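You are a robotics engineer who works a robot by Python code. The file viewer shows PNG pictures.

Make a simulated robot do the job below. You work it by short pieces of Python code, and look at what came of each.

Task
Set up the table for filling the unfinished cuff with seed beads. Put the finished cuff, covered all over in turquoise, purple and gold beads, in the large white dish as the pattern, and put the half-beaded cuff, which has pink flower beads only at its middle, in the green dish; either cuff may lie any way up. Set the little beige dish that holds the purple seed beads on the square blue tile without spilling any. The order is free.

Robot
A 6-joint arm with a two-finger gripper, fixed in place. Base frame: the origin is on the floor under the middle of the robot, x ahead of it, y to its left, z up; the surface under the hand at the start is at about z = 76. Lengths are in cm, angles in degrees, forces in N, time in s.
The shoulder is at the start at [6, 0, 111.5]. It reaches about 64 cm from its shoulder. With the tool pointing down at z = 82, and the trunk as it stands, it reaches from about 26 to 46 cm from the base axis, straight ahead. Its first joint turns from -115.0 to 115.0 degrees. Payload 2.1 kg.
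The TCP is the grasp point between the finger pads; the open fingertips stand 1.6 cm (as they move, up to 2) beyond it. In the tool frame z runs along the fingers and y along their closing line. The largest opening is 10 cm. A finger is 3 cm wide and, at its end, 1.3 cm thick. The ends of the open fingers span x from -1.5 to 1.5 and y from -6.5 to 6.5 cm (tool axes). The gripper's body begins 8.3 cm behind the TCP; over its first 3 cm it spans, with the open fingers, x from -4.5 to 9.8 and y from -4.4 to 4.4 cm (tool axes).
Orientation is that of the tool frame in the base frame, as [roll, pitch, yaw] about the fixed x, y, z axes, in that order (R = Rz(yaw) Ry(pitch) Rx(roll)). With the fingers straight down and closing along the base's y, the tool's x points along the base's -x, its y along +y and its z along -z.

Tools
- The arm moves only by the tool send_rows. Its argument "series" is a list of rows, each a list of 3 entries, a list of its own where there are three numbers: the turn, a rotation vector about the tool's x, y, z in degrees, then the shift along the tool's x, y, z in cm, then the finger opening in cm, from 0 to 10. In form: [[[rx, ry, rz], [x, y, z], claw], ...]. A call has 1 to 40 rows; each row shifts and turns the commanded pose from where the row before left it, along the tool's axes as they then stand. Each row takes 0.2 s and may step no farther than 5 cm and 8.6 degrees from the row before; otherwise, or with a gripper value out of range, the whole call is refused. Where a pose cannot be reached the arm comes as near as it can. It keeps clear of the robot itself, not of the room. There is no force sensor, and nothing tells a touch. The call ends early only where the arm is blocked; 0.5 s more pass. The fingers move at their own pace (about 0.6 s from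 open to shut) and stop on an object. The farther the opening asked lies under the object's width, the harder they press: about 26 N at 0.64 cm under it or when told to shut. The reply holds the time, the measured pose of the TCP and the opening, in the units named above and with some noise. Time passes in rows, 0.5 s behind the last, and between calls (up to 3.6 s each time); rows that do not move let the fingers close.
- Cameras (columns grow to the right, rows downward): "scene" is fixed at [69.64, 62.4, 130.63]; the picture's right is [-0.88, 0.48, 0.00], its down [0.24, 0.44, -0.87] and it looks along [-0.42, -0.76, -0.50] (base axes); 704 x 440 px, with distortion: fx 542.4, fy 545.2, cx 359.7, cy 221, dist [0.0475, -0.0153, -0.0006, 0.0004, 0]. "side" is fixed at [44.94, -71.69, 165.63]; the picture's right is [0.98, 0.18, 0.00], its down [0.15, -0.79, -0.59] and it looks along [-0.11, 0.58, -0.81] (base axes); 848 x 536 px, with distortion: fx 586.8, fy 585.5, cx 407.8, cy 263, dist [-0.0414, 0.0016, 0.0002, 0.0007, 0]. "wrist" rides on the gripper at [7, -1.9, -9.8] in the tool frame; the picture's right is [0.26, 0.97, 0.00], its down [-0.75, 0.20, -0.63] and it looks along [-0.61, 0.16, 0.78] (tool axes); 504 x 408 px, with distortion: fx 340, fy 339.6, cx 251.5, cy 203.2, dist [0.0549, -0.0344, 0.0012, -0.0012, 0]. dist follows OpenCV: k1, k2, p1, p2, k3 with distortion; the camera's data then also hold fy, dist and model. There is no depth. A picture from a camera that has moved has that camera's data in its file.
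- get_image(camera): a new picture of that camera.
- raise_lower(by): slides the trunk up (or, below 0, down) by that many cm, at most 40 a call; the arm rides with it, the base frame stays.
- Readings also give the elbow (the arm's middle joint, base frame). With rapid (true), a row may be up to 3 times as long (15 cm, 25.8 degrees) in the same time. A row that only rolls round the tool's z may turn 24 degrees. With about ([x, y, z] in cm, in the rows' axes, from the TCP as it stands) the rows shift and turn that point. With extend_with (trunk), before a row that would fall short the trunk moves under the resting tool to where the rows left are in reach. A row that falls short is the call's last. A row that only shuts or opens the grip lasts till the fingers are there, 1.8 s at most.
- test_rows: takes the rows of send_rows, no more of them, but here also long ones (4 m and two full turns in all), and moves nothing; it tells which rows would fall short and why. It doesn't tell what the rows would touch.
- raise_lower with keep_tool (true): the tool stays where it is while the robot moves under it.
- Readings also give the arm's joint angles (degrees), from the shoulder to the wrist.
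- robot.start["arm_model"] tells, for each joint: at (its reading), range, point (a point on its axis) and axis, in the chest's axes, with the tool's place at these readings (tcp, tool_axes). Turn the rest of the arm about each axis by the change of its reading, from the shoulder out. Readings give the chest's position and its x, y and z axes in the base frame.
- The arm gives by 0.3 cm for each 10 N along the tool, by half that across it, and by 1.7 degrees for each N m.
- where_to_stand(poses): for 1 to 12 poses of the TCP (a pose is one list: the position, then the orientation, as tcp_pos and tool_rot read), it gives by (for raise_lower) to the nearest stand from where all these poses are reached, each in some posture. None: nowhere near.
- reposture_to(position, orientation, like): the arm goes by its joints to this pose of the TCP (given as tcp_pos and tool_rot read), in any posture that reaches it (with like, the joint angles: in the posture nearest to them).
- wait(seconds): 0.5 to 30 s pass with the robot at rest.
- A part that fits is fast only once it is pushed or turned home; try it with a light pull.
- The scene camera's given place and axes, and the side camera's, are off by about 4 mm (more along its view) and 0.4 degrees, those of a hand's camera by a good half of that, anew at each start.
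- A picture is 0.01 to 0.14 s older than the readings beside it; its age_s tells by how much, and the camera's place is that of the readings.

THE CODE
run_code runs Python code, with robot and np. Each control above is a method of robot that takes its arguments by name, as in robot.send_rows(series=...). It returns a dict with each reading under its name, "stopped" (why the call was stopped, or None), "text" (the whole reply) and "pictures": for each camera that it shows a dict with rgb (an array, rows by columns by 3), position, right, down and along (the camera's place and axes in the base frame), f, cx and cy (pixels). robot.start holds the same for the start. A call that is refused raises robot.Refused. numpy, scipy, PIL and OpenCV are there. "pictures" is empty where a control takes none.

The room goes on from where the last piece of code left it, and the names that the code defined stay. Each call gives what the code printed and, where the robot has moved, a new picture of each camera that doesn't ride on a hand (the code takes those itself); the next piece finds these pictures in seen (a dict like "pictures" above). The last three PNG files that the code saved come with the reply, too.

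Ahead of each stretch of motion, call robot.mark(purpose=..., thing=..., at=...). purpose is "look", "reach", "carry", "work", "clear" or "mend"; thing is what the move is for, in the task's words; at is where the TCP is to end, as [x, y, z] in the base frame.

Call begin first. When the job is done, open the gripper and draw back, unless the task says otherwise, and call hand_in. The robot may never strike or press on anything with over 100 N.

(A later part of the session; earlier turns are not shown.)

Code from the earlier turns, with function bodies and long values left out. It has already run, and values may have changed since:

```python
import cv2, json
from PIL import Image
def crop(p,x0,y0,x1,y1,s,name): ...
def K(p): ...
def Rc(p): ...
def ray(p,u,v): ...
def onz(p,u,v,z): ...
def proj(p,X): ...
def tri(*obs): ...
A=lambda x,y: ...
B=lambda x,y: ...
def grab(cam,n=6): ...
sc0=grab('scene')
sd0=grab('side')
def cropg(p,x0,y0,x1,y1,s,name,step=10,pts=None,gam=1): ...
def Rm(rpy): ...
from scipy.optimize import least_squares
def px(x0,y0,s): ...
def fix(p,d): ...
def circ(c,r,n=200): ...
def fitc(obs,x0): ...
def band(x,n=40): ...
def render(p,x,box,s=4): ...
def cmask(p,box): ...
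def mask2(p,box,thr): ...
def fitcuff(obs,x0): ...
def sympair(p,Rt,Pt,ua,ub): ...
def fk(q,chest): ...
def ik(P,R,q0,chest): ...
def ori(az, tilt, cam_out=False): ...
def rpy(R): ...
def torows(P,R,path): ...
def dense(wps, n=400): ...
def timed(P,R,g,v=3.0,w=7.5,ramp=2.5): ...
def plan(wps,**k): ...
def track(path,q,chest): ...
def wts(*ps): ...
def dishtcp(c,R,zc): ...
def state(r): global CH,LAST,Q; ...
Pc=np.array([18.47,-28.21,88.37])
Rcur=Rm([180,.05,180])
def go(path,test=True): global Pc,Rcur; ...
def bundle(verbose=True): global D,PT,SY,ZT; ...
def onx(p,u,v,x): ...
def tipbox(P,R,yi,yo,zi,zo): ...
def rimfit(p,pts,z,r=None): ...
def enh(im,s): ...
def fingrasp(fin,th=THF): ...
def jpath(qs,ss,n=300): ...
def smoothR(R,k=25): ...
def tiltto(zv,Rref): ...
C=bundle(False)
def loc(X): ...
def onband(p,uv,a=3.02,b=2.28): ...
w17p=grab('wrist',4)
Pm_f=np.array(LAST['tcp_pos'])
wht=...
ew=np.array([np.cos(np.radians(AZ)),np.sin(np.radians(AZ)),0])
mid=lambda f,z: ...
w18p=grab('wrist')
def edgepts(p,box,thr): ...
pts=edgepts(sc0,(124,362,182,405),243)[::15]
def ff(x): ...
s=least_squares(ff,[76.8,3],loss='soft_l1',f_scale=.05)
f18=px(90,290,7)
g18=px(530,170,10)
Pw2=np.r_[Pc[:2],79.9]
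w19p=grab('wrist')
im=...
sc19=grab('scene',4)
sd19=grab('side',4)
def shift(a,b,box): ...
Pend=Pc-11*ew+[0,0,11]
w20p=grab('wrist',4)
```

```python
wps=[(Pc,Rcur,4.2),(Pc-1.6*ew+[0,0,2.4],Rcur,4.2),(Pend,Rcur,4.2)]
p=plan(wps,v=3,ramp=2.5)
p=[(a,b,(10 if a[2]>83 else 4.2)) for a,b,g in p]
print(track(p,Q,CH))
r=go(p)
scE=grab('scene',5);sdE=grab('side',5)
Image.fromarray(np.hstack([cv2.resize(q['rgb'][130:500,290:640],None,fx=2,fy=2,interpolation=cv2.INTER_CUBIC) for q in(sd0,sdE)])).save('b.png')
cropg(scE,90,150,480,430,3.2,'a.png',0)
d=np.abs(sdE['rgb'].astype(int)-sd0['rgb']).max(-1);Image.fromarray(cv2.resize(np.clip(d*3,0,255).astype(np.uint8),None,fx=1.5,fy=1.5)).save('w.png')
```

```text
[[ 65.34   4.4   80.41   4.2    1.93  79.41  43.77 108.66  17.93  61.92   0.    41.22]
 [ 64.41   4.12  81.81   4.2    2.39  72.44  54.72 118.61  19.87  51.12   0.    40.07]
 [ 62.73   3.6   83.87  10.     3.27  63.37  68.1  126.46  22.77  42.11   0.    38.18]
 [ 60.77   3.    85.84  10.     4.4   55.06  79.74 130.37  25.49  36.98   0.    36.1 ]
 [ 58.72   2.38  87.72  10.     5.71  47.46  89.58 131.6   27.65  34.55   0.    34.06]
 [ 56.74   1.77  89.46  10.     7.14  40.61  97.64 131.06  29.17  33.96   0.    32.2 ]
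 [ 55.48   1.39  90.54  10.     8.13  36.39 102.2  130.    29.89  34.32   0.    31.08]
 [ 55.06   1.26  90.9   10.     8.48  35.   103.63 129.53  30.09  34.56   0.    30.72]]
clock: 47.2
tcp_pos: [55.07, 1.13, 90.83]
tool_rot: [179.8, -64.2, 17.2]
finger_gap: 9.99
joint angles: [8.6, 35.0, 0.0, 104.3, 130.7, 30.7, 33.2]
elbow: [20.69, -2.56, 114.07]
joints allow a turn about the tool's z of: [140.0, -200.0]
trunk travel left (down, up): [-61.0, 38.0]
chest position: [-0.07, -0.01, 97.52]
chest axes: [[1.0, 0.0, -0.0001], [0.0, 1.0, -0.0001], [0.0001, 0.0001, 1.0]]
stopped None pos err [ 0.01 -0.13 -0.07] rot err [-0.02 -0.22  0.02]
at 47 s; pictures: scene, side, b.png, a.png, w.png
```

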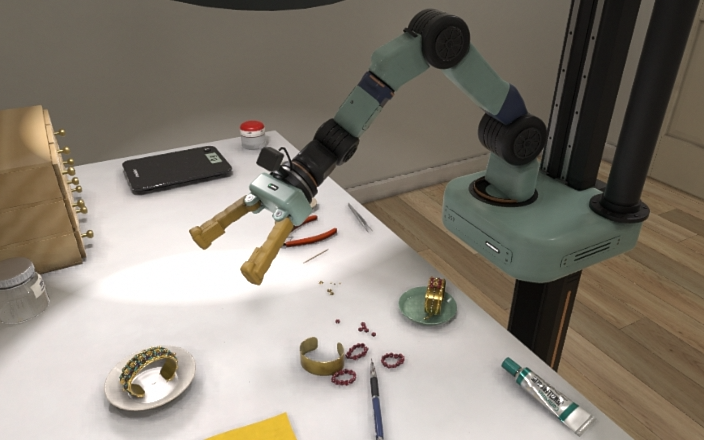

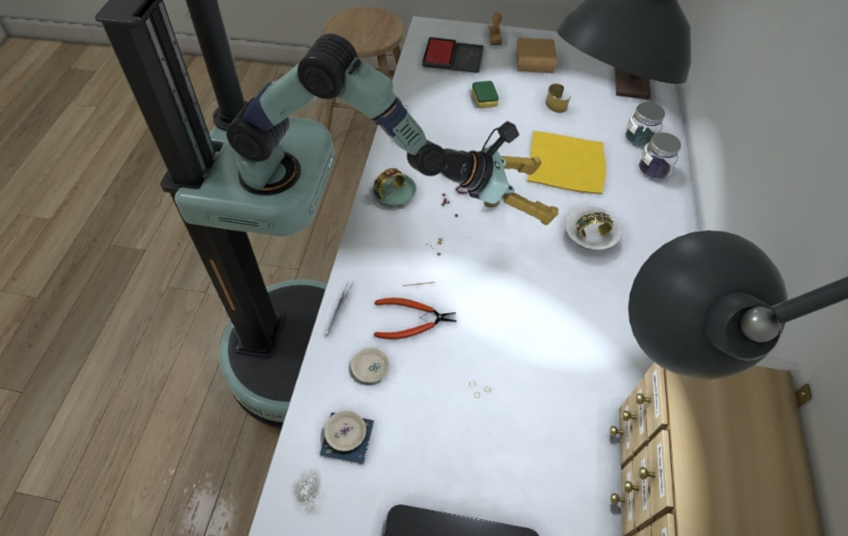

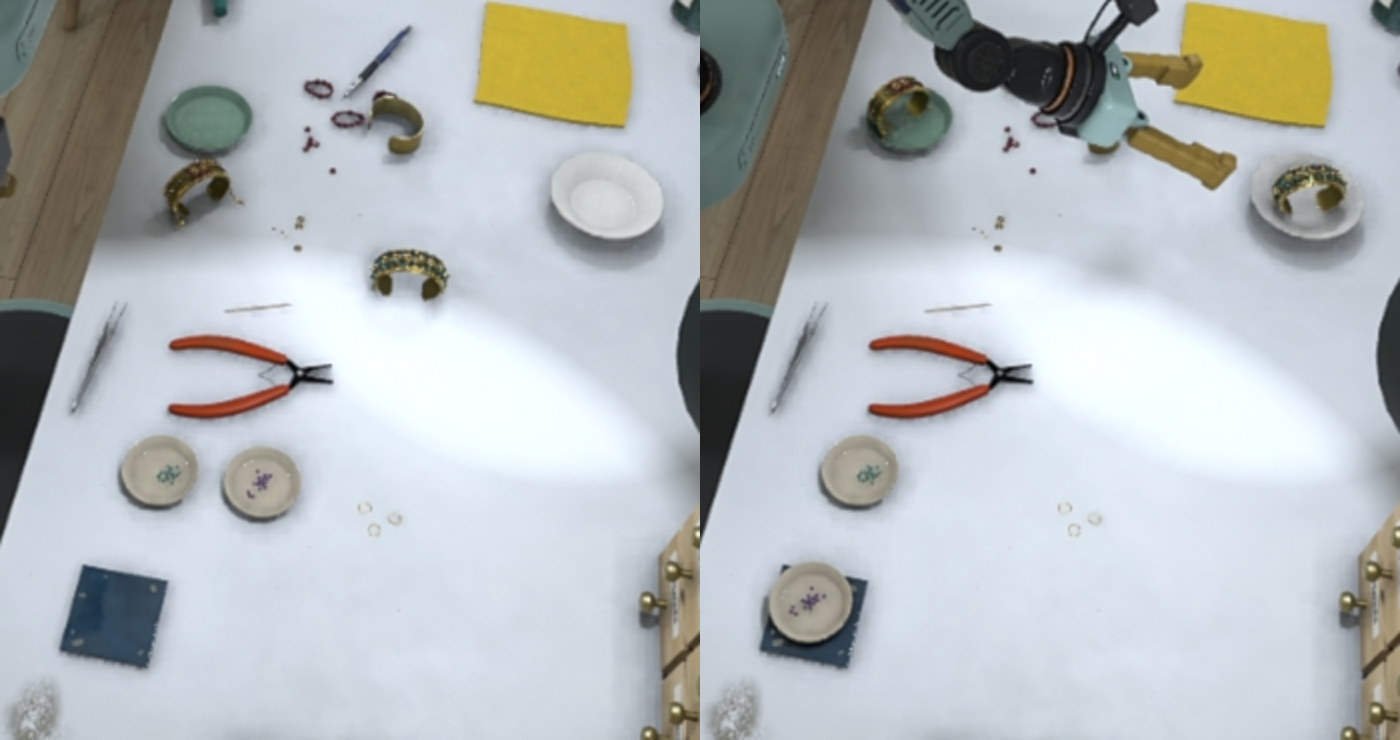

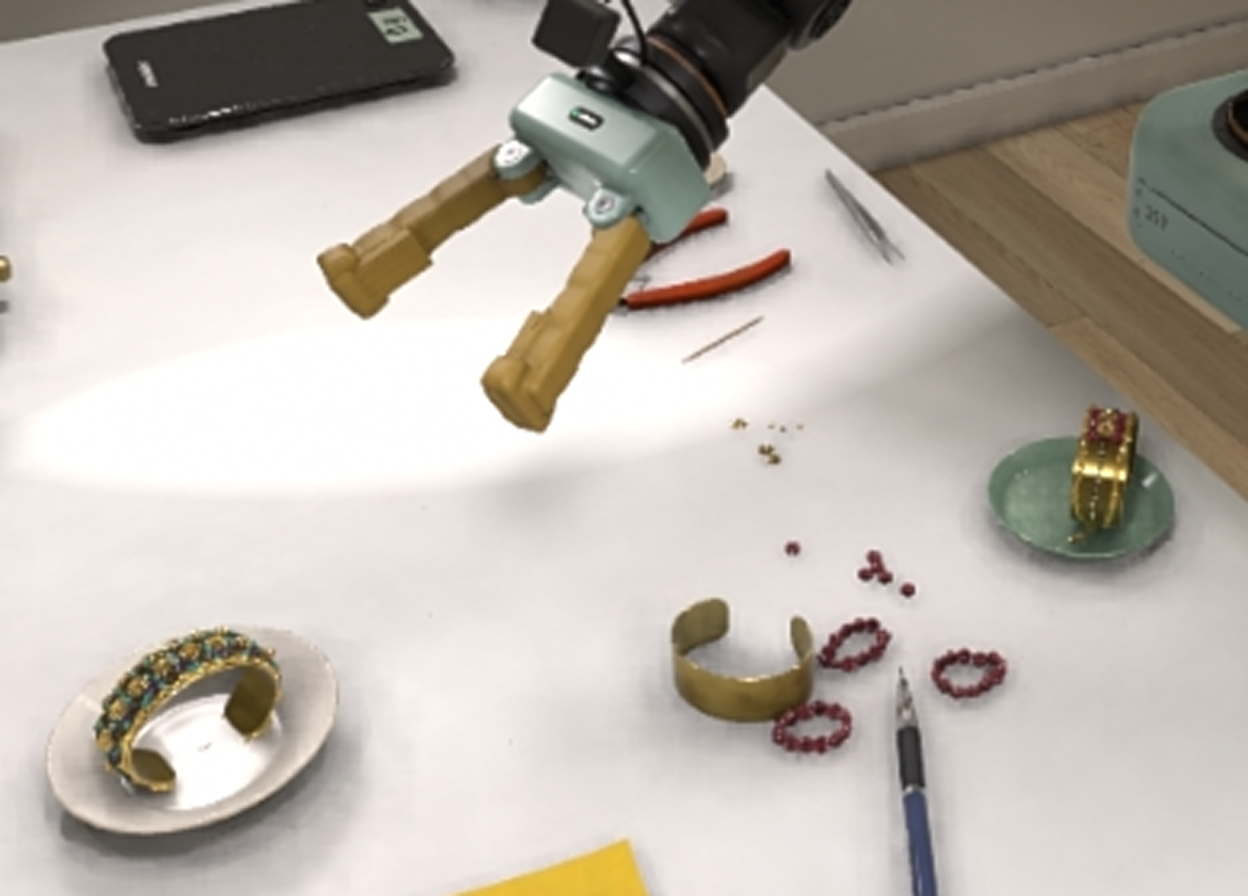

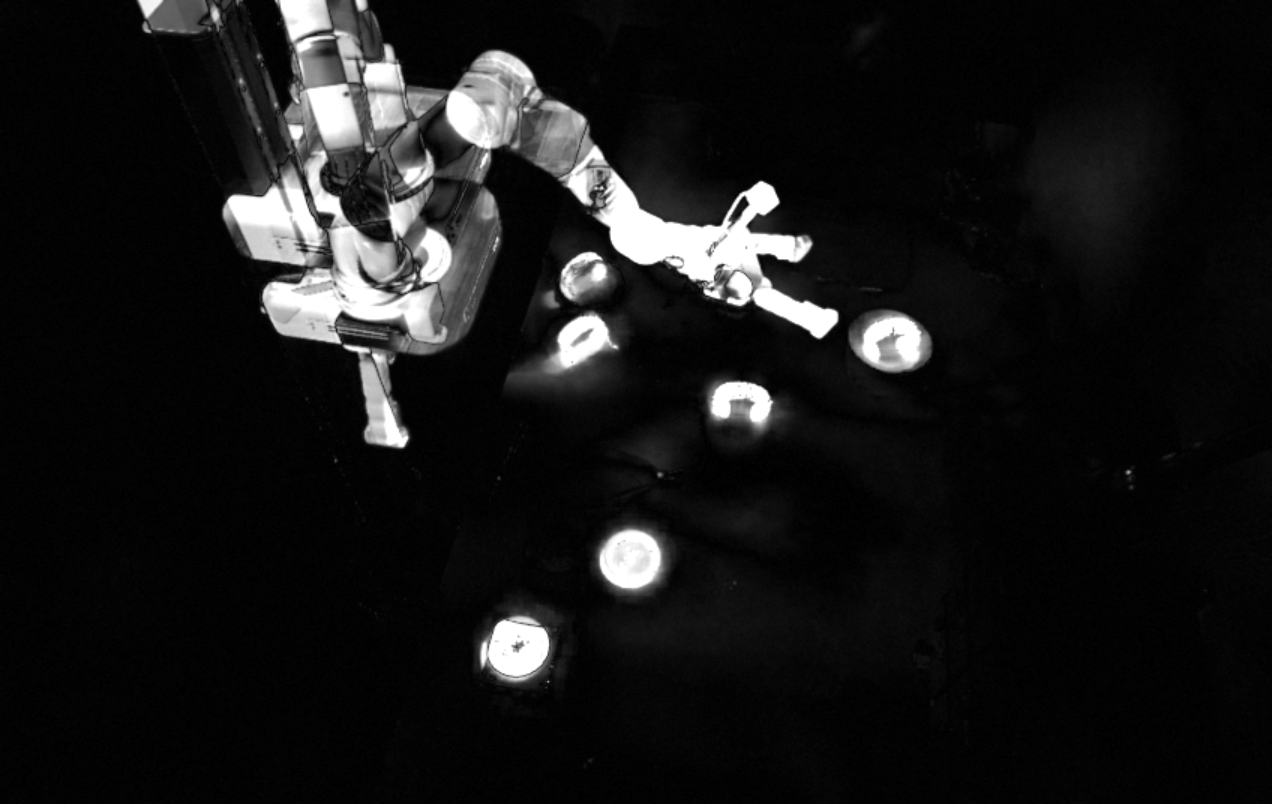

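```python
wE=grab('wrist',5)
Image.fromarray(cv2.resize(wE['rgb'],None,fx=2.2,fy=2.2,interpolation=cv2.INTER_CUBIC)).save('w.png')
cropg(sdE,555,190,635,260,12,'b.png',0,gam=1.3)
cropg(sdE,362,155,428,215,14,'a.png',0,gam=.7)
print('speck on floor plane',onz(C['sc'],154,383,76.8),'dish centre',wht[:2])
```

```text
speck on floor plane [67.8   5.09 76.8 ] dish centre [67.88  5.18]
at 47 s; pictures: w.png, b.png, a.png
```

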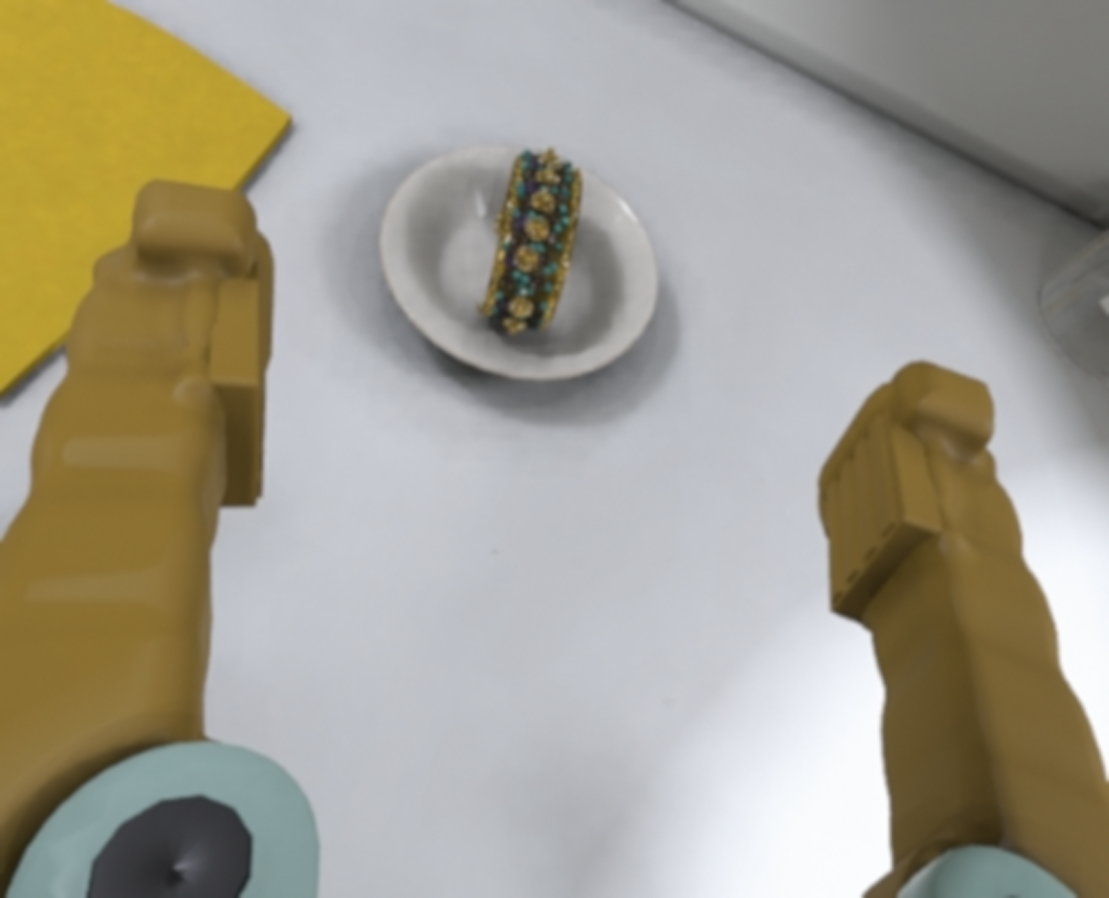

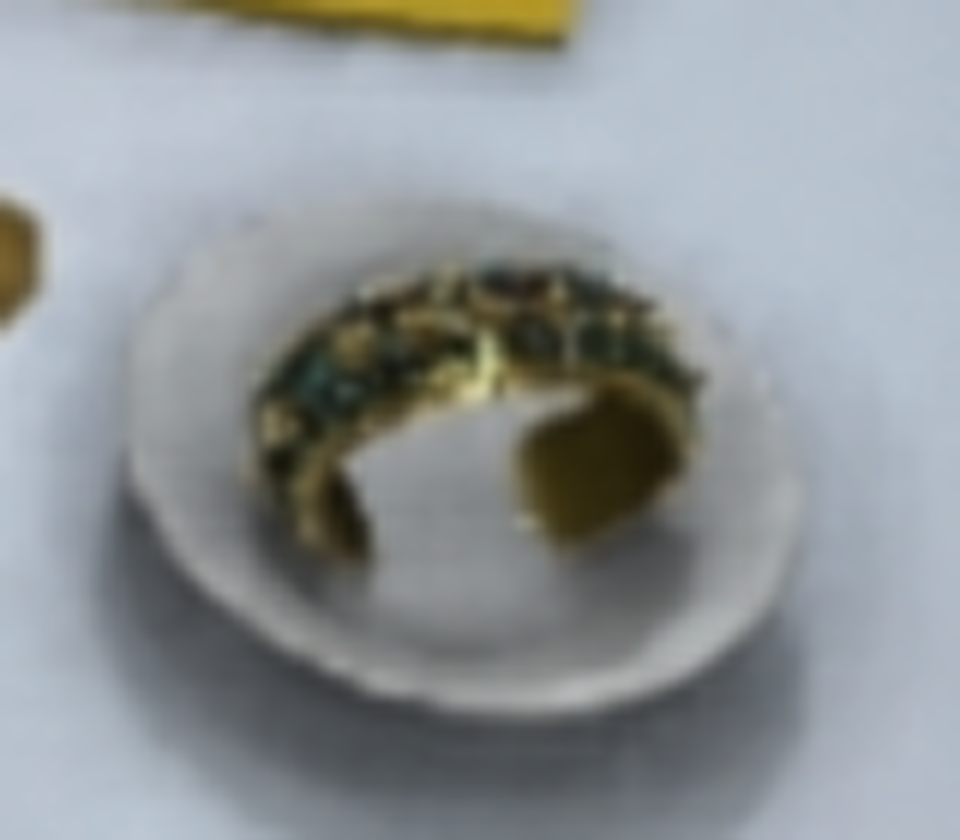

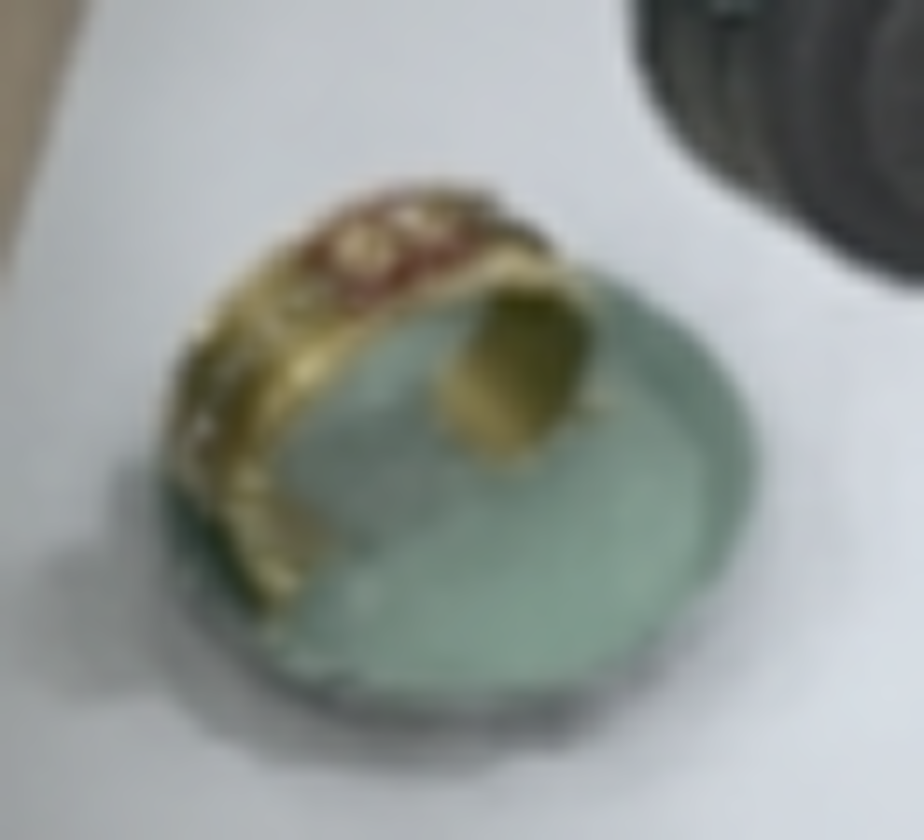

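Request:
hand_in()

```text
Handed in.
```

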